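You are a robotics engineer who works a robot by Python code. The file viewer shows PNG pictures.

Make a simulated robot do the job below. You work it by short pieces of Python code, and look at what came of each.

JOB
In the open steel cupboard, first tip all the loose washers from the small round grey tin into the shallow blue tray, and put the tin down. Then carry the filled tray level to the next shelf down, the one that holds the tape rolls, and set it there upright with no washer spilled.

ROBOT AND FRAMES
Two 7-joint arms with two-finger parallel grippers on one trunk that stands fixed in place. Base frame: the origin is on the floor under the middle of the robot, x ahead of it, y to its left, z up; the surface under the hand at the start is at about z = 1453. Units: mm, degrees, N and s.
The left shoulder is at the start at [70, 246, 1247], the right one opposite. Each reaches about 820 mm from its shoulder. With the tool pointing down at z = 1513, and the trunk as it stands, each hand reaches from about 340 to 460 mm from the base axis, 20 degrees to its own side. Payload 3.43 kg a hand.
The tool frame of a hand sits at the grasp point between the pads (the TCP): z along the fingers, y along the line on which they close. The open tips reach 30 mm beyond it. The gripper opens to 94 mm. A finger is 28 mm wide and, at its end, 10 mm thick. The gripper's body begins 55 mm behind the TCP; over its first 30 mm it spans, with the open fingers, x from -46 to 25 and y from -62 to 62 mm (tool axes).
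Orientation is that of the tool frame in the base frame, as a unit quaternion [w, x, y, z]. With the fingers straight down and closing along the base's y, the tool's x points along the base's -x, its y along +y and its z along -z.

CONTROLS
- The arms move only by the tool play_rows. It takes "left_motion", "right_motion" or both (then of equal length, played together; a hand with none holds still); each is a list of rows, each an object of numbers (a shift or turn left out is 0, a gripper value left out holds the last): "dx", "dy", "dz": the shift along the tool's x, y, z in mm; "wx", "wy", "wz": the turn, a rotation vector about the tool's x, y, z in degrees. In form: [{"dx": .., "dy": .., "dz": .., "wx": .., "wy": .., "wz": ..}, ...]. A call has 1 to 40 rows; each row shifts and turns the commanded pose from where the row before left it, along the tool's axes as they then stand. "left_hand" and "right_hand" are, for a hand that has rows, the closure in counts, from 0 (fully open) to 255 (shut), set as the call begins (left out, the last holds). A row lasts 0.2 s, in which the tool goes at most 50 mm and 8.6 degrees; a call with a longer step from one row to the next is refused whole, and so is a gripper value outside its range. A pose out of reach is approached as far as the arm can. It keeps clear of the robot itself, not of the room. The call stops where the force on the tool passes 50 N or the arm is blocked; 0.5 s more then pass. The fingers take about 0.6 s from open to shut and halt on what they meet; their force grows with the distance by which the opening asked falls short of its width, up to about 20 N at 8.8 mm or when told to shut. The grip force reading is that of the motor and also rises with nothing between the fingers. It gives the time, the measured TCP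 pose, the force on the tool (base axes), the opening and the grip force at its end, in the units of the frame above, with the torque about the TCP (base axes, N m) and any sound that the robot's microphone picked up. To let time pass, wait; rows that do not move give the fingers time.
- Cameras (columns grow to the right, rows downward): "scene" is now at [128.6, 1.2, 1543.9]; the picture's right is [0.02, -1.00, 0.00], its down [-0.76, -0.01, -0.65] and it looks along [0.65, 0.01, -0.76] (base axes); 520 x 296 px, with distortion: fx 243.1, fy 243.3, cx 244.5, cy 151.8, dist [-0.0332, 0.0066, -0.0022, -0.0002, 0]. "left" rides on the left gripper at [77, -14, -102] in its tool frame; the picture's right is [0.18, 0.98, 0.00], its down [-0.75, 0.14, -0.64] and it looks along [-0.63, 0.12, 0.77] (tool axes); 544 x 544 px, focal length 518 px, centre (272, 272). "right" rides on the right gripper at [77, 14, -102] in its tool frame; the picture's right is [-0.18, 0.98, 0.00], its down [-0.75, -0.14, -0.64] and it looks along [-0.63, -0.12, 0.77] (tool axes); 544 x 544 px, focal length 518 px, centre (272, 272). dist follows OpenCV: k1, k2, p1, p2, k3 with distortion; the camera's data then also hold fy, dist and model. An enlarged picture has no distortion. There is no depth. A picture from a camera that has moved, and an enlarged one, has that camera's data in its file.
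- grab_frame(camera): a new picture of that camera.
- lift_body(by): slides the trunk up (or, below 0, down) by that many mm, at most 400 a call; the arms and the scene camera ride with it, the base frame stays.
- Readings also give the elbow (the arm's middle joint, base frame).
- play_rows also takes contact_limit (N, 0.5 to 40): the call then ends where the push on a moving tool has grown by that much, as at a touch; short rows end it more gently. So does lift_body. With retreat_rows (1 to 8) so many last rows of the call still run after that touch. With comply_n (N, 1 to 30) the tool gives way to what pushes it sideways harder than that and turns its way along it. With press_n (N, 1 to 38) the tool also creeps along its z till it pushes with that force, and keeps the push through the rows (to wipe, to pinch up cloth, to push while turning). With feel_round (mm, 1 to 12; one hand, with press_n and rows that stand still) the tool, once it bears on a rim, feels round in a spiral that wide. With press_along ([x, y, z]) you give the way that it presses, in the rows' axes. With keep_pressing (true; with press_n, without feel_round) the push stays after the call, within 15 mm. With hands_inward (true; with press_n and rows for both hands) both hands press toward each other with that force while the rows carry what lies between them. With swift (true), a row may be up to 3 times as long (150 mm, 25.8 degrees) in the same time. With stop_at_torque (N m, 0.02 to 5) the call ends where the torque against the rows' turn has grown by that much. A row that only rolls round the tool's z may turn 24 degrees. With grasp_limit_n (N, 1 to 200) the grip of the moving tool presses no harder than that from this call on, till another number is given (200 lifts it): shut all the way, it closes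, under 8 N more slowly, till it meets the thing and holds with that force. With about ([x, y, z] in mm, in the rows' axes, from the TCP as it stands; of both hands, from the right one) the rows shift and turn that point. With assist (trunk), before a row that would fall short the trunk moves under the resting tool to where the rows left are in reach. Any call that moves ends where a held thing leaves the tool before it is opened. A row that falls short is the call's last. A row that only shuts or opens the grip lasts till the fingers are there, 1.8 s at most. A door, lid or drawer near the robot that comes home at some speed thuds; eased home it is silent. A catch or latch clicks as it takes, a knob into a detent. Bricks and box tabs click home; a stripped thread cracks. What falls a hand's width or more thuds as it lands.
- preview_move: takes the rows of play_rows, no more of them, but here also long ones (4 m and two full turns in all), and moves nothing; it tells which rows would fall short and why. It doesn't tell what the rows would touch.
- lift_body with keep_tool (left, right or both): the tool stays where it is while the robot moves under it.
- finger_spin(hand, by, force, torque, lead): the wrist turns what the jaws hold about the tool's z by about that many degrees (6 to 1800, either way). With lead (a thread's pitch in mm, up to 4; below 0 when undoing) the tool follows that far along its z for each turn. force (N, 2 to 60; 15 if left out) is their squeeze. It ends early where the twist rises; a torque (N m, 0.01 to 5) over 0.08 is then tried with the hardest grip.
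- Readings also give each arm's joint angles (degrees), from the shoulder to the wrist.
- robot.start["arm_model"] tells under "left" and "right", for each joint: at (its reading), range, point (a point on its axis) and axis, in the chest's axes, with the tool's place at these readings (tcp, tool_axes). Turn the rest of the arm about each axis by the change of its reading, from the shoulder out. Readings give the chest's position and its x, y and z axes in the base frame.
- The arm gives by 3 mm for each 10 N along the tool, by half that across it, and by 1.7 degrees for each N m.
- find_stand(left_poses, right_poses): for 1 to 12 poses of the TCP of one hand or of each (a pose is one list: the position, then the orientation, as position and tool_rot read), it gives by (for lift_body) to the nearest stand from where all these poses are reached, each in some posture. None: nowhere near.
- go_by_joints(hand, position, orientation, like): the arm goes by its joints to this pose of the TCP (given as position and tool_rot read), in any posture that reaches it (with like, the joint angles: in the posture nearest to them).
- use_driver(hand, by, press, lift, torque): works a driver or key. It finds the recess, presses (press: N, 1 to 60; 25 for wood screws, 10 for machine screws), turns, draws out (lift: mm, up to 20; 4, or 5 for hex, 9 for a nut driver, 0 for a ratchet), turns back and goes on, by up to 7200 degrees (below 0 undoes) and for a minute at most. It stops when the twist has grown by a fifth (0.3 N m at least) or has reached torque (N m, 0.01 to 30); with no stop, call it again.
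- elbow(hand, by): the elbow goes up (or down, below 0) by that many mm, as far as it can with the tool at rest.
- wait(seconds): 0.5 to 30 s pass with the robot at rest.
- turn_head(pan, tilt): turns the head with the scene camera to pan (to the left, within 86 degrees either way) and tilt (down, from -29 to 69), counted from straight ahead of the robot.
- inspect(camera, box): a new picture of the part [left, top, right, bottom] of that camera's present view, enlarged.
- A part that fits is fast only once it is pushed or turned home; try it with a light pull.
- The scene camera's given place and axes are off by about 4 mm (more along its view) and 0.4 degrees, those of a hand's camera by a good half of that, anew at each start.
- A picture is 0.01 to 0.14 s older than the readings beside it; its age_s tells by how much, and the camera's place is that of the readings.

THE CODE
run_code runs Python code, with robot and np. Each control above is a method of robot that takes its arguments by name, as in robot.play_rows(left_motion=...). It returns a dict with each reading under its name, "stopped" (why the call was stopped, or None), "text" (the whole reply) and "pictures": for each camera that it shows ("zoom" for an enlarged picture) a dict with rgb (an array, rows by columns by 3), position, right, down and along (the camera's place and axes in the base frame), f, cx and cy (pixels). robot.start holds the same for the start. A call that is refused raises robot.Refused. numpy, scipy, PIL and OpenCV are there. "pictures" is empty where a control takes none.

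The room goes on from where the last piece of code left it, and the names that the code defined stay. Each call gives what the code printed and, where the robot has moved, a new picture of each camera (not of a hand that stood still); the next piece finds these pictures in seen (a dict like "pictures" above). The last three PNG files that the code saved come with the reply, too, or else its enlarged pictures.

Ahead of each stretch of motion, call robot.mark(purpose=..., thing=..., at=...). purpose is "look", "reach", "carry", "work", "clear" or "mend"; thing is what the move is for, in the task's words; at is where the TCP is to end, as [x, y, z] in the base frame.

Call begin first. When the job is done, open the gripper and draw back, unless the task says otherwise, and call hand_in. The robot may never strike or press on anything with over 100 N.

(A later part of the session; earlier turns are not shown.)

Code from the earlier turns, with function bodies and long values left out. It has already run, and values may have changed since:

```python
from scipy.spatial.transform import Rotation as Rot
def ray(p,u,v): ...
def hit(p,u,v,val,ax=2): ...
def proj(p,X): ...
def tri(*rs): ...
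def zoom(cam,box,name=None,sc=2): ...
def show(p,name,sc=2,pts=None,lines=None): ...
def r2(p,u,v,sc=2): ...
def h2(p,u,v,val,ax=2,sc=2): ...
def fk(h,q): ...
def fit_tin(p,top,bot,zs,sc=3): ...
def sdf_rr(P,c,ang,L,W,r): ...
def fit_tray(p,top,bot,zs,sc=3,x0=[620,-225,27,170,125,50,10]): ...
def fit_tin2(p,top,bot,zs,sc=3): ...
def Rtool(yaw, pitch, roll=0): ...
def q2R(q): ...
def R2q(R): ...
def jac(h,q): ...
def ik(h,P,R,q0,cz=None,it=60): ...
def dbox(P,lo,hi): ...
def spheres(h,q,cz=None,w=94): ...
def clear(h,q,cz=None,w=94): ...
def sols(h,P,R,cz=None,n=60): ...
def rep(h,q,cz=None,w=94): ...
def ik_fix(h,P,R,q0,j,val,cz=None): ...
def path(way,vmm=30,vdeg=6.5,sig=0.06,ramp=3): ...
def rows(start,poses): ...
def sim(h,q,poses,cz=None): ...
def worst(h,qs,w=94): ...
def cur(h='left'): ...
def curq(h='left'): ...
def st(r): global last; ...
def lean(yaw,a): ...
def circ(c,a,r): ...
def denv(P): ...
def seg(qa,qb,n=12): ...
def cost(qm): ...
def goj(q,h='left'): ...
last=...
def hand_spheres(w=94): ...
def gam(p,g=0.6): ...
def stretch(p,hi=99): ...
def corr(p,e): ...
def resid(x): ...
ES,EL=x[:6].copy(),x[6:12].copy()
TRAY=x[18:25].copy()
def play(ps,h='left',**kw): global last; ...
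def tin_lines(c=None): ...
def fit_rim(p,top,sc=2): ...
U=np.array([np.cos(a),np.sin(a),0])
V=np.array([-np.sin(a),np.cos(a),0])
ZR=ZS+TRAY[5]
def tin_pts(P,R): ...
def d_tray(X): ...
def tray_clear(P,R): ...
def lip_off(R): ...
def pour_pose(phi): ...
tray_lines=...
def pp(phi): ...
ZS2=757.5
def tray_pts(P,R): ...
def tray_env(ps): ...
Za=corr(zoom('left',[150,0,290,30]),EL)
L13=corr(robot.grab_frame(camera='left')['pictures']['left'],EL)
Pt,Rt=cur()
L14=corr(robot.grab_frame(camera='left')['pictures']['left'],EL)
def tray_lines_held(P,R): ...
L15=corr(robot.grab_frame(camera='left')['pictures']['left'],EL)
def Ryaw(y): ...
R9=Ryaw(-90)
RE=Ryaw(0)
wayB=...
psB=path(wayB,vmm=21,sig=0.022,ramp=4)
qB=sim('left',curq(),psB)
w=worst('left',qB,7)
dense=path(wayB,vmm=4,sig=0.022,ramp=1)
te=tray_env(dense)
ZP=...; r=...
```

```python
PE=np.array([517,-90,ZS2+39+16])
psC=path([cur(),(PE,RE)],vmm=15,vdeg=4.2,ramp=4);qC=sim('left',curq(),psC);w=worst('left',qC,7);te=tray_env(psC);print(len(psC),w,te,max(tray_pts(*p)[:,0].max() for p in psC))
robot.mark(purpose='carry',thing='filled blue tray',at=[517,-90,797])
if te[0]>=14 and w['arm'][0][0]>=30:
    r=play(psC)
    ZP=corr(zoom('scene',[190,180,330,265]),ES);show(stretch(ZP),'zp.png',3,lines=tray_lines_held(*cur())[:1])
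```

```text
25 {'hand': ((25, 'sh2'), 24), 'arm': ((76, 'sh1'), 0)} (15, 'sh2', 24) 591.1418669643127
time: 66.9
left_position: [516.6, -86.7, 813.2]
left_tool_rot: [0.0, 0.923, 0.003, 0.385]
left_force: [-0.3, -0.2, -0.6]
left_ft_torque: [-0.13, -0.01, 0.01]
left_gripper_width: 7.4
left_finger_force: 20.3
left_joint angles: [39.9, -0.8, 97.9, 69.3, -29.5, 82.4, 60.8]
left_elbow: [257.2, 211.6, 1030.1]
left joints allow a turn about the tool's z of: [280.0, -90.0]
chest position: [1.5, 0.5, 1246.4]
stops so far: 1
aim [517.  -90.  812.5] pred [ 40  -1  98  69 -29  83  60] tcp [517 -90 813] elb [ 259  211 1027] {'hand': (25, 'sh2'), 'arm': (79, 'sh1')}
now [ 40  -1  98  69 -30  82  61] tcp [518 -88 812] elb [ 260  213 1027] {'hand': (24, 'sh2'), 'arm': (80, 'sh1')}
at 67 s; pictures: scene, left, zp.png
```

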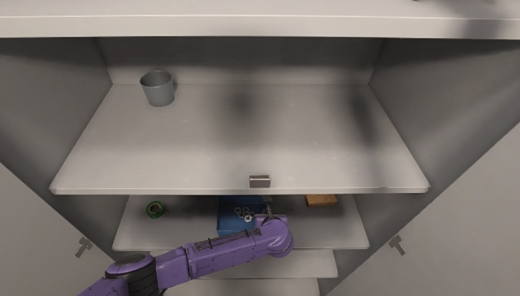

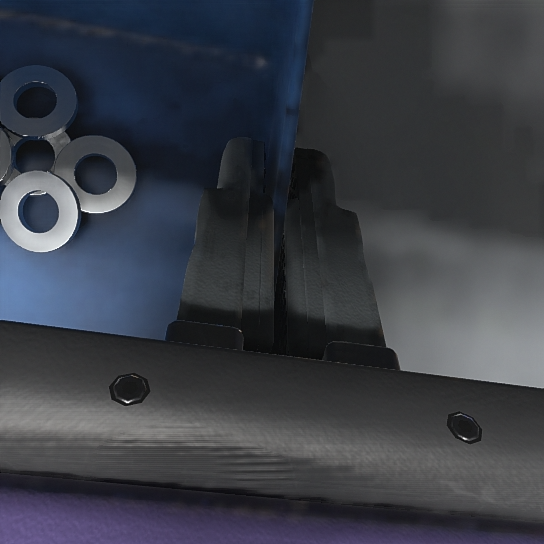

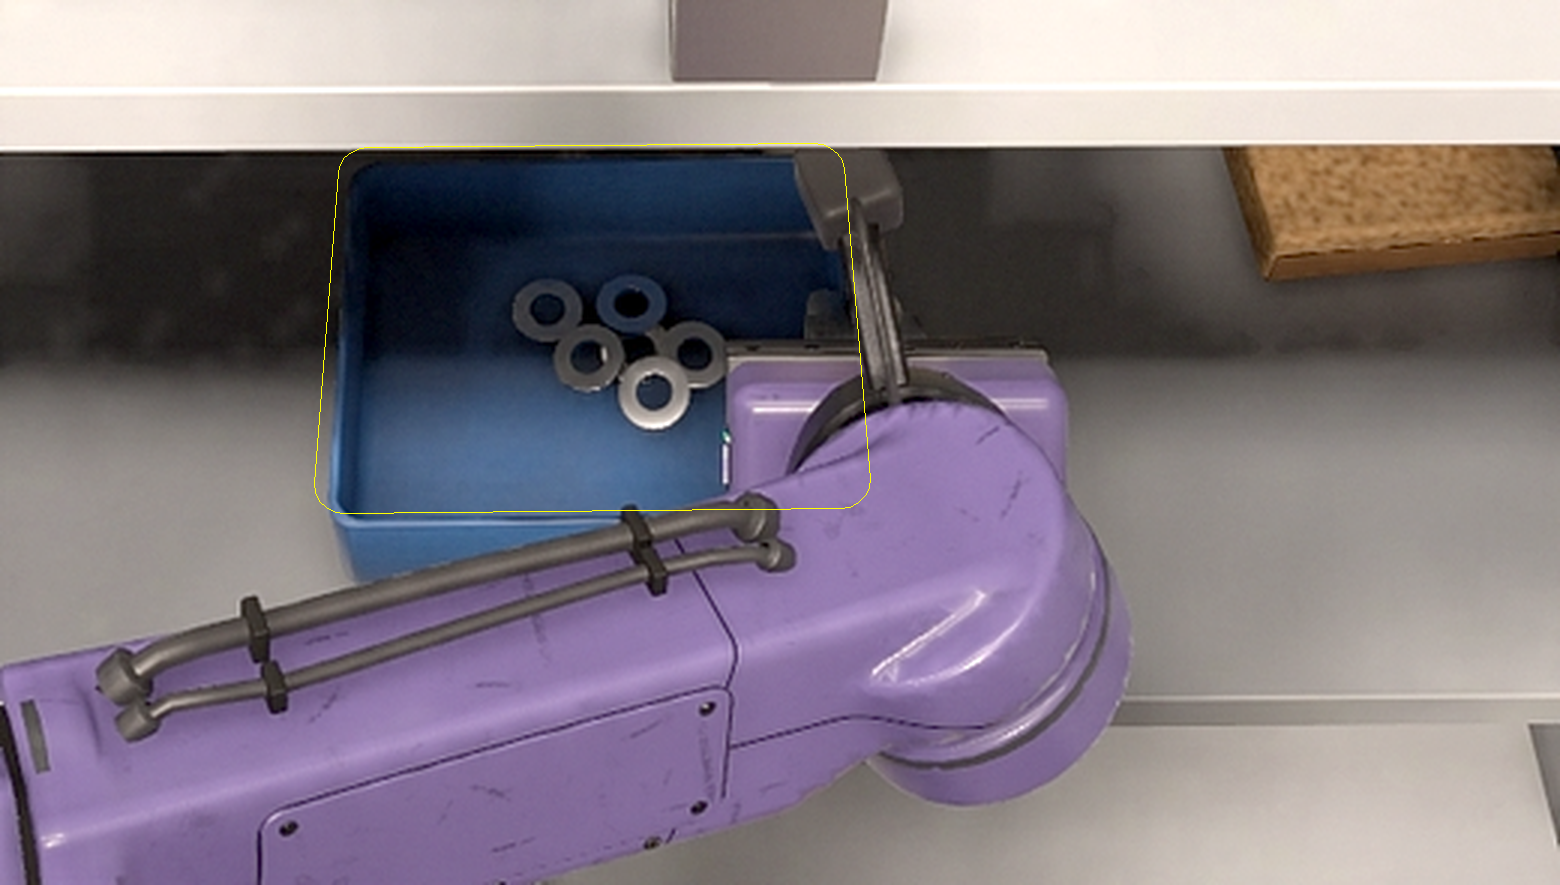

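```python
P,R=cur()
robot.mark(purpose='carry',thing='filled blue tray',at=[517,-88,797])
r=play([(P+[0,0,-d],R) for d in np.r_[3,6,np.arange(8,25,1.5)]],contact_limit=2.5)
ZP=corr(zoom('scene',[190,180,330,265]),ES);show(stretch(ZP),'zp.png',3,lines=tray_lines_held(*cur())[:1])
```

```text
time: 69.3
left_position: [518.0, -88.4, 798.2]
left_tool_rot: [-0.004, 0.923, 0.002, 0.384]
left_force: [0.7, -0.2, -1.0]
left_ft_torque: [-0.11, 0.04, 0.02]
left_gripper_width: 7.4
left_finger_force: 19.5
left_joint angles: [39.3, -2.0, 97.5, 65.9, -29.5, 80.1, 62.4]
left_elbow: [256.7, 206.5, 1028.6]
left joints allow a turn about the tool's z of: [280.0, -90.0]
chest position: [1.8, 0.3, 1246.4]
stops so far: 1
stopped in row 10 (left hand): the force on the tool changed by as much as was asked; the commanded pose now lies on the row's line, as far along as the tool got
aim [516.6 -86.7 788.7] pred [ 38  -2  98  65 -30  78  64] tcp [517 -87 789] elb [ 253  206 1023] {'hand': (1, 'sh2'), 'arm': (96, 'sh1')}
now [ 39  -2  98  66 -30  80  62] tcp [518 -88 797] elb [ 257  207 1026] {'hand': (10, 'sh2'), 'arm': (89, 'sh1')}
at 69 s; pictures: scene, left, zp.png
```

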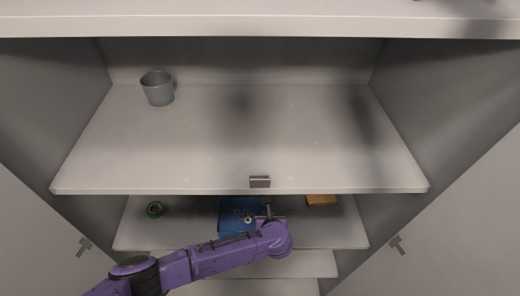

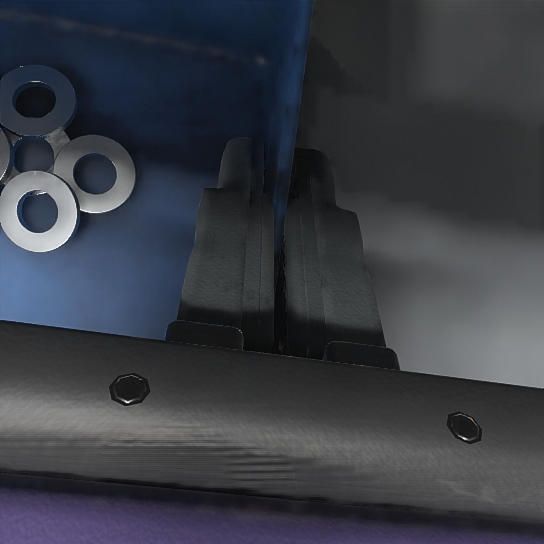

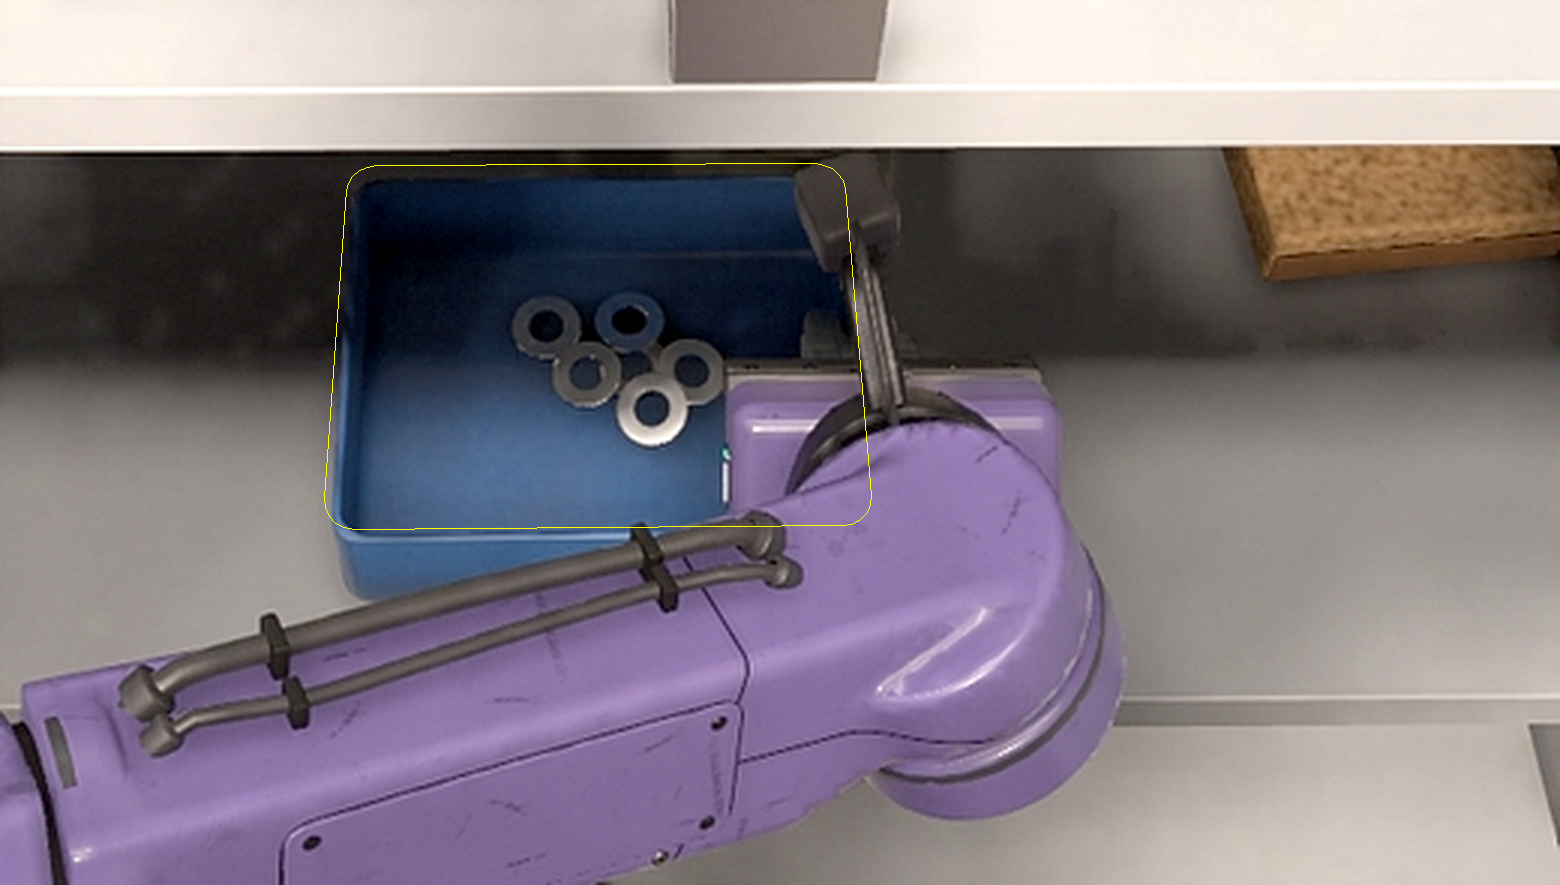

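```python
r=robot.wait(seconds=0.8);last={**last,**r}
print({k:v for k,v in r.items() if k.startswith('left') and ('force' in k or 'torque' in k or 'position' in k)})
```

```text
{'left_position': [517.0, -87.5, 797.5], 'left_force': [-0.6, -0.2, -0.9], 'left_mean force': [-0.03, 0.02, -0.65], 'left_ft_torque': [-0.07, 0.09, 0.01], 'left_finger_force': 20.4}
at 70 s; pictures: scene
```

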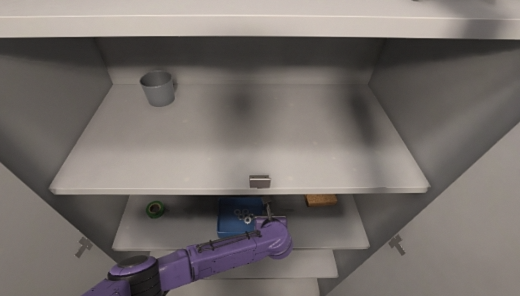

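```python
P,R=cur();Pu=P+[-14,0,62];Pz=np.array([375,-110,872.])
ps1=[(P,R)]*4+path([(P,R),(Pu,R)],vmm=14,ramp=2);ps2=path([(Pu,R),(Pz,R)],vmm=24,ramp=2)
print(worst('left',sim('left',curq(),ps1+ps2)[5:]))
robot.mark(purpose='clear',thing='filled blue tray',at=Pz.tolist())
r=play(ps1,left_hand=163)
L16=corr(robot.grab_frame(camera='left')['pictures']['left'],EL)
if r and not r['stopped'] and r['left_gripper_width']>25:
    r=play(path([cur(),(Pz,R)],vmm=24,ramp=2),left_hand=0)
show(stretch(L16),'l16.png',2)
ZP=corr(zoom('scene',[190,180,330,265]),ES);show(stretch(ZP),'zp.png',3)
ZW=corr(zoom('scene',[60,50,440,270]),ES);show(ZW,'zw.png',3)
```

```text
{'hand': ((22, 'sh2'), 0), 'arm': ((45, 'sh1'), 5)}
time: 73.1
left_position: [503.1, -86.2, 861.1]
left_tool_rot: [-0.004, 0.924, 0.002, 0.383]
left_force: [0.4, 0.1, 0.7]
left_ft_torque: [0.03, 0.02, 0.01]
left_gripper_width: 34.0
left_finger_force: 0.1
left_joint angles: [44.2, 2.8, 96.1, 80.9, -28.9, 93.8, 56.1]
left_elbow: [274.3, 230.3, 1041.8]
left joints allow a turn about the tool's z of: [290.0, -110.0]
chest position: [1.3, 0.3, 1246.4]
stops so far: 1
aim [503.  -87.5 859.5] pred [ 43   3  97  81 -30  94  55] tcp [503 -87 859] elb [ 273  230 1038] {'hand': (57, 'sh1'), 'arm': (45, 'sh1')}
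now [ 44   3  96  81 -29  94  56] tcp [504 -87 860] elb [ 276  231 1040] {'hand': (56, 'sh1'), 'arm': (44, 'sh1')}
time: 75.3
left_position: [375.3, -110.7, 869.4]
left_tool_rot: [-0.003, 0.922, 0.002, 0.387]
left_force: [-0.3, 0.2, -0.1]
left_ft_torque: [0.03, -0.01, 0.0]
left_gripper_width: 93.5
left_finger_force: 0.0
left_joint angles: [41.9, 1.1, 84.1, 95.3, -42.9, 116.7, 56.6]
left_elbow: [260.9, 220.1, 1029.1]
left joints allow a turn about the tool's z of: [280.0, -130.0]
chest position: [1.3, 0.4, 1246.6]
stops so far: 1
aim [ 375. -110.  872.] pred [ 43   1  84  96 -42 118  57] tcp [ 375 -110  872] elb [ 267  222 1032] {'hand': (70, 'sh1'), 'arm': (100, 'sh1')}
now [ 42   1  84  95 -43 117  57] tcp [ 376 -110  869] elb [ 262  222 1029] {'hand': (73, 'sh1'), 'arm': (105, 'sh1')}
at 75 s; pictures: scene, left, l16.png, zp.png, zw.png
```

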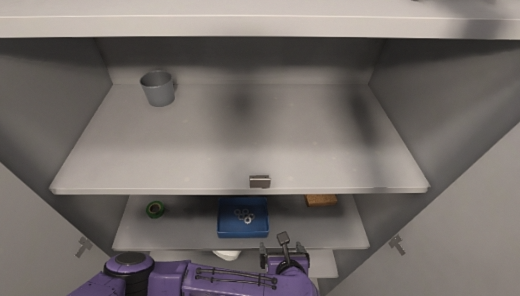

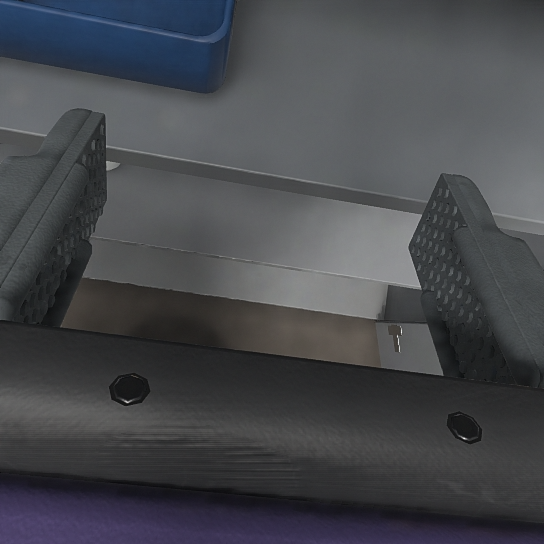

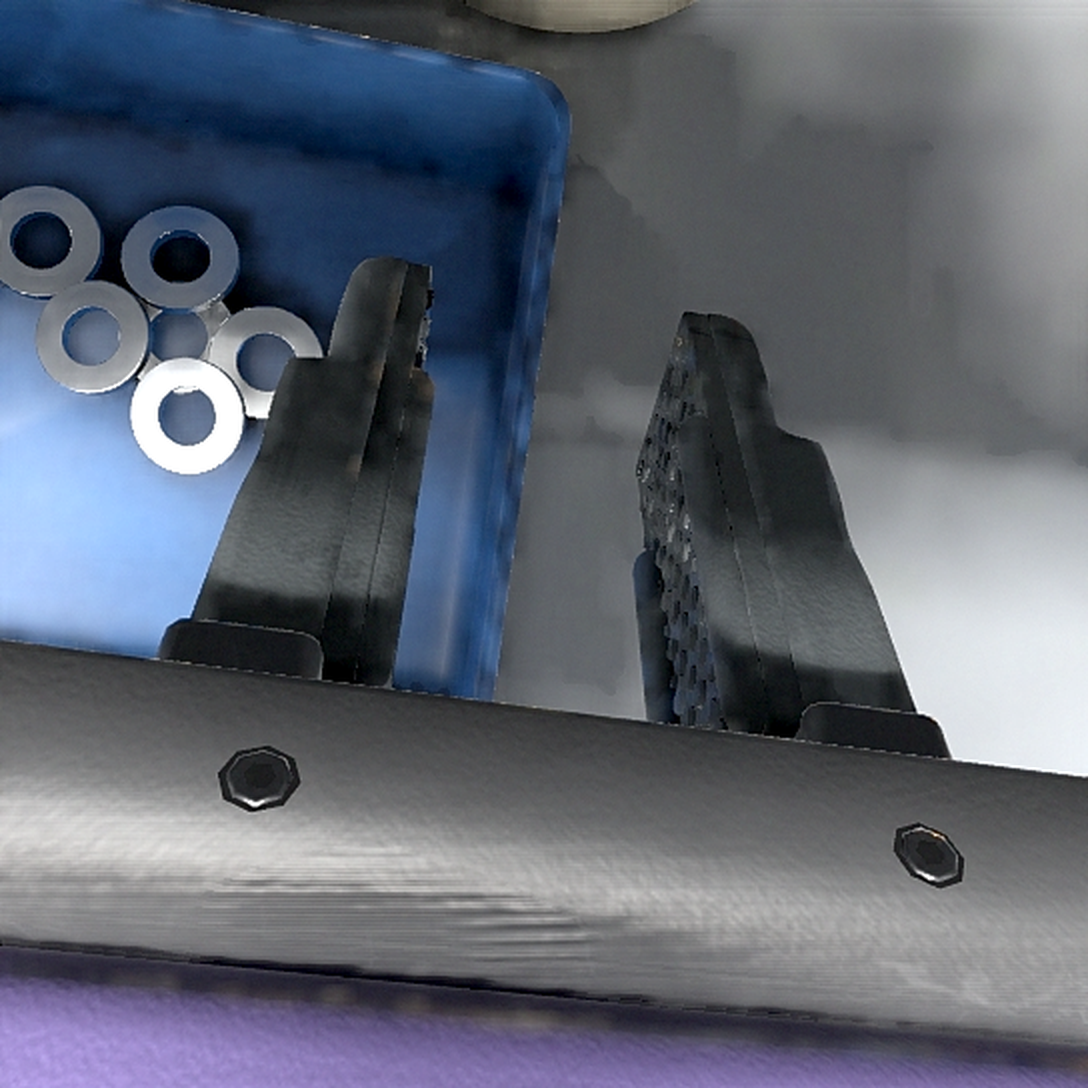

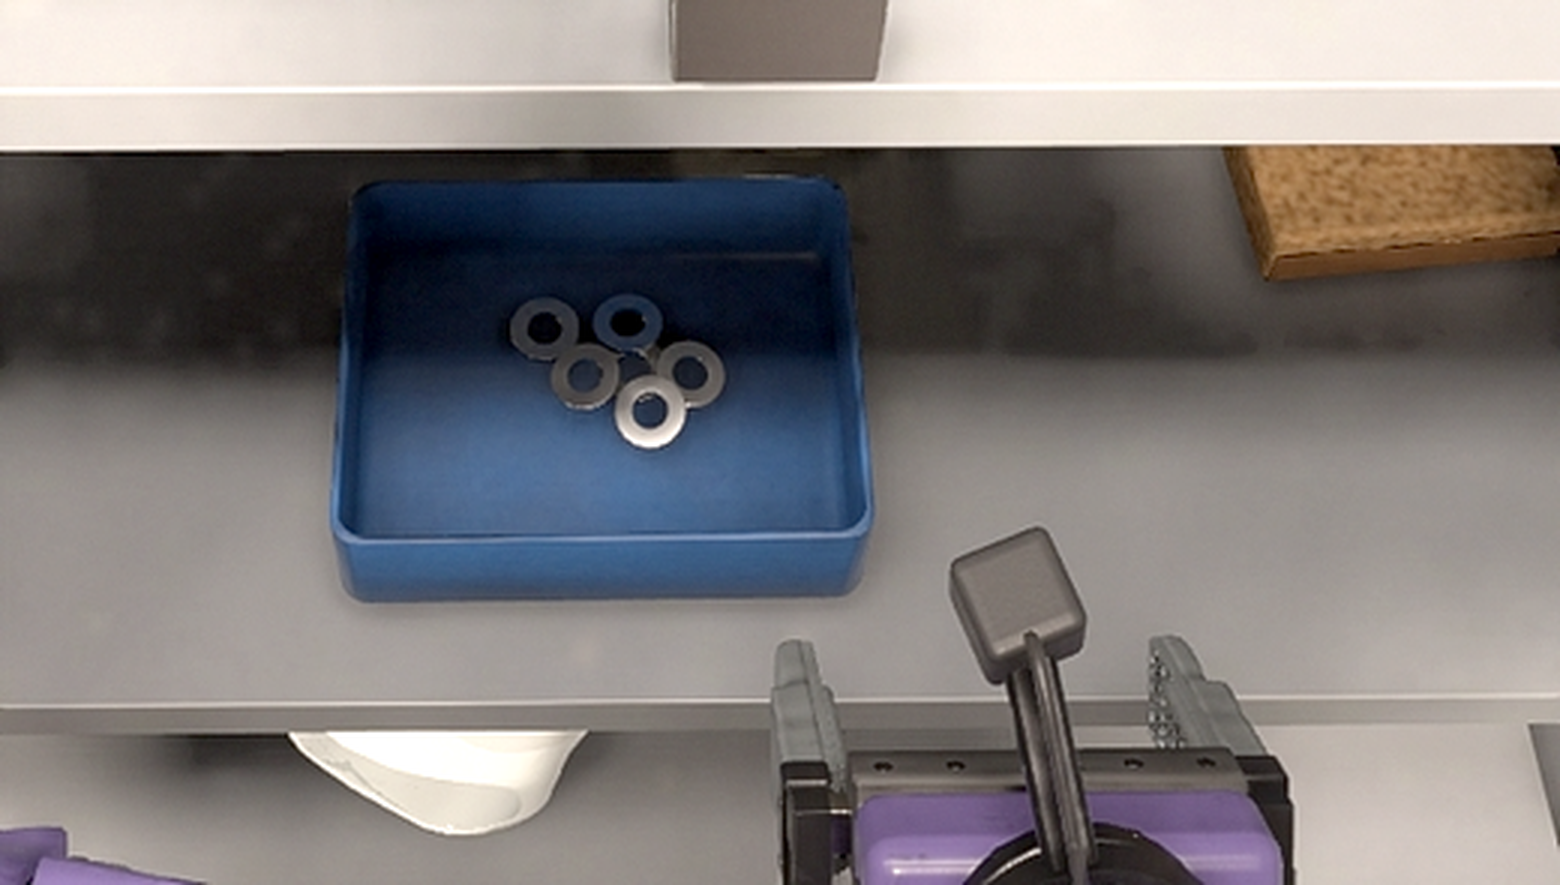

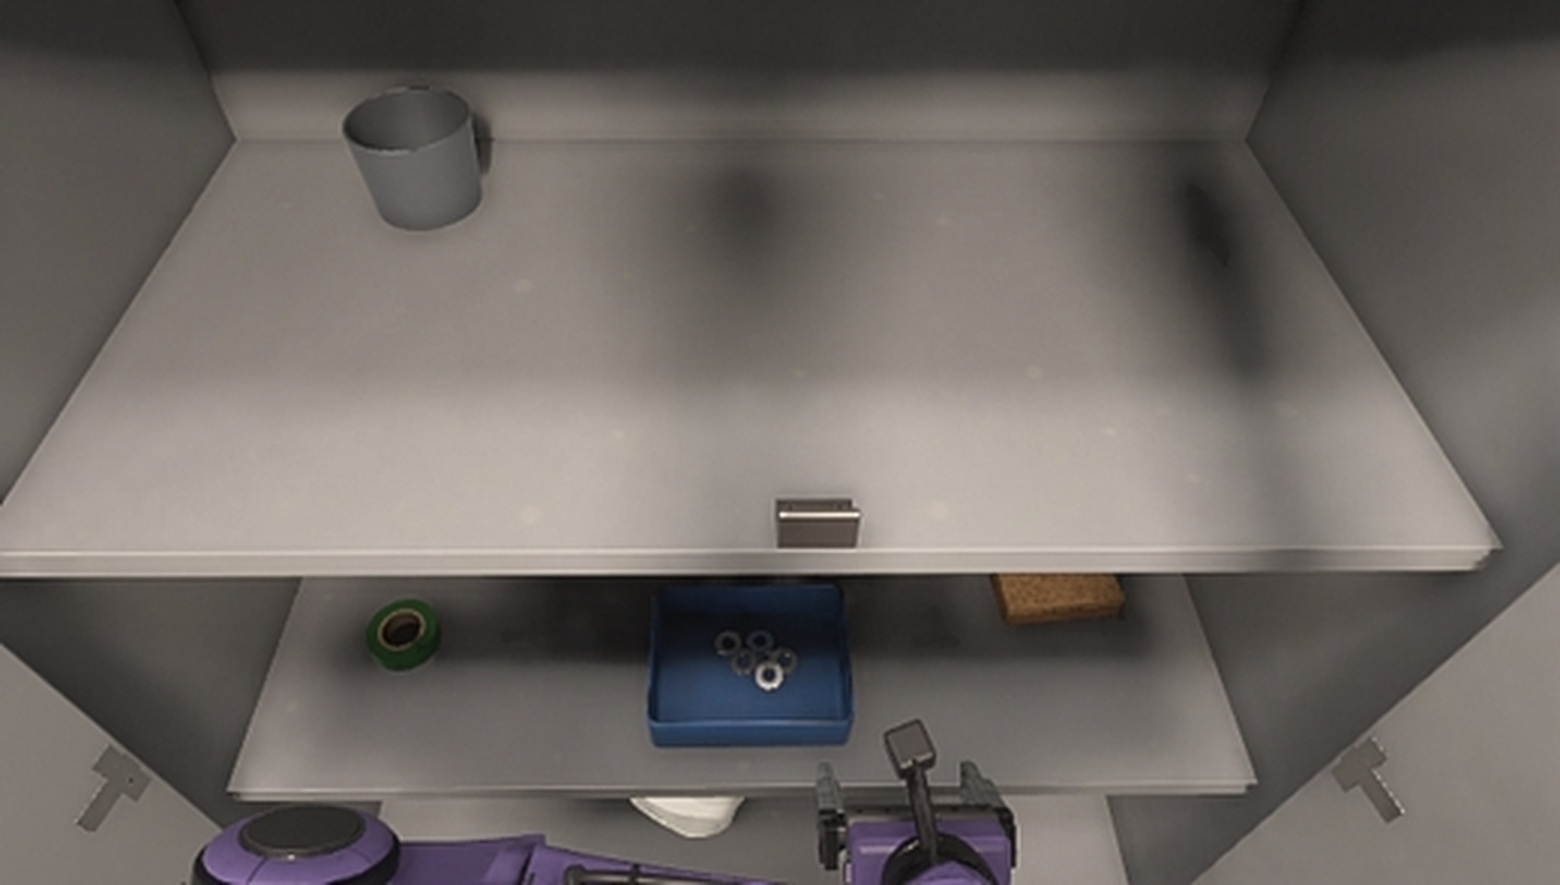

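Request:
hand_in()

```text
Handed in.
```

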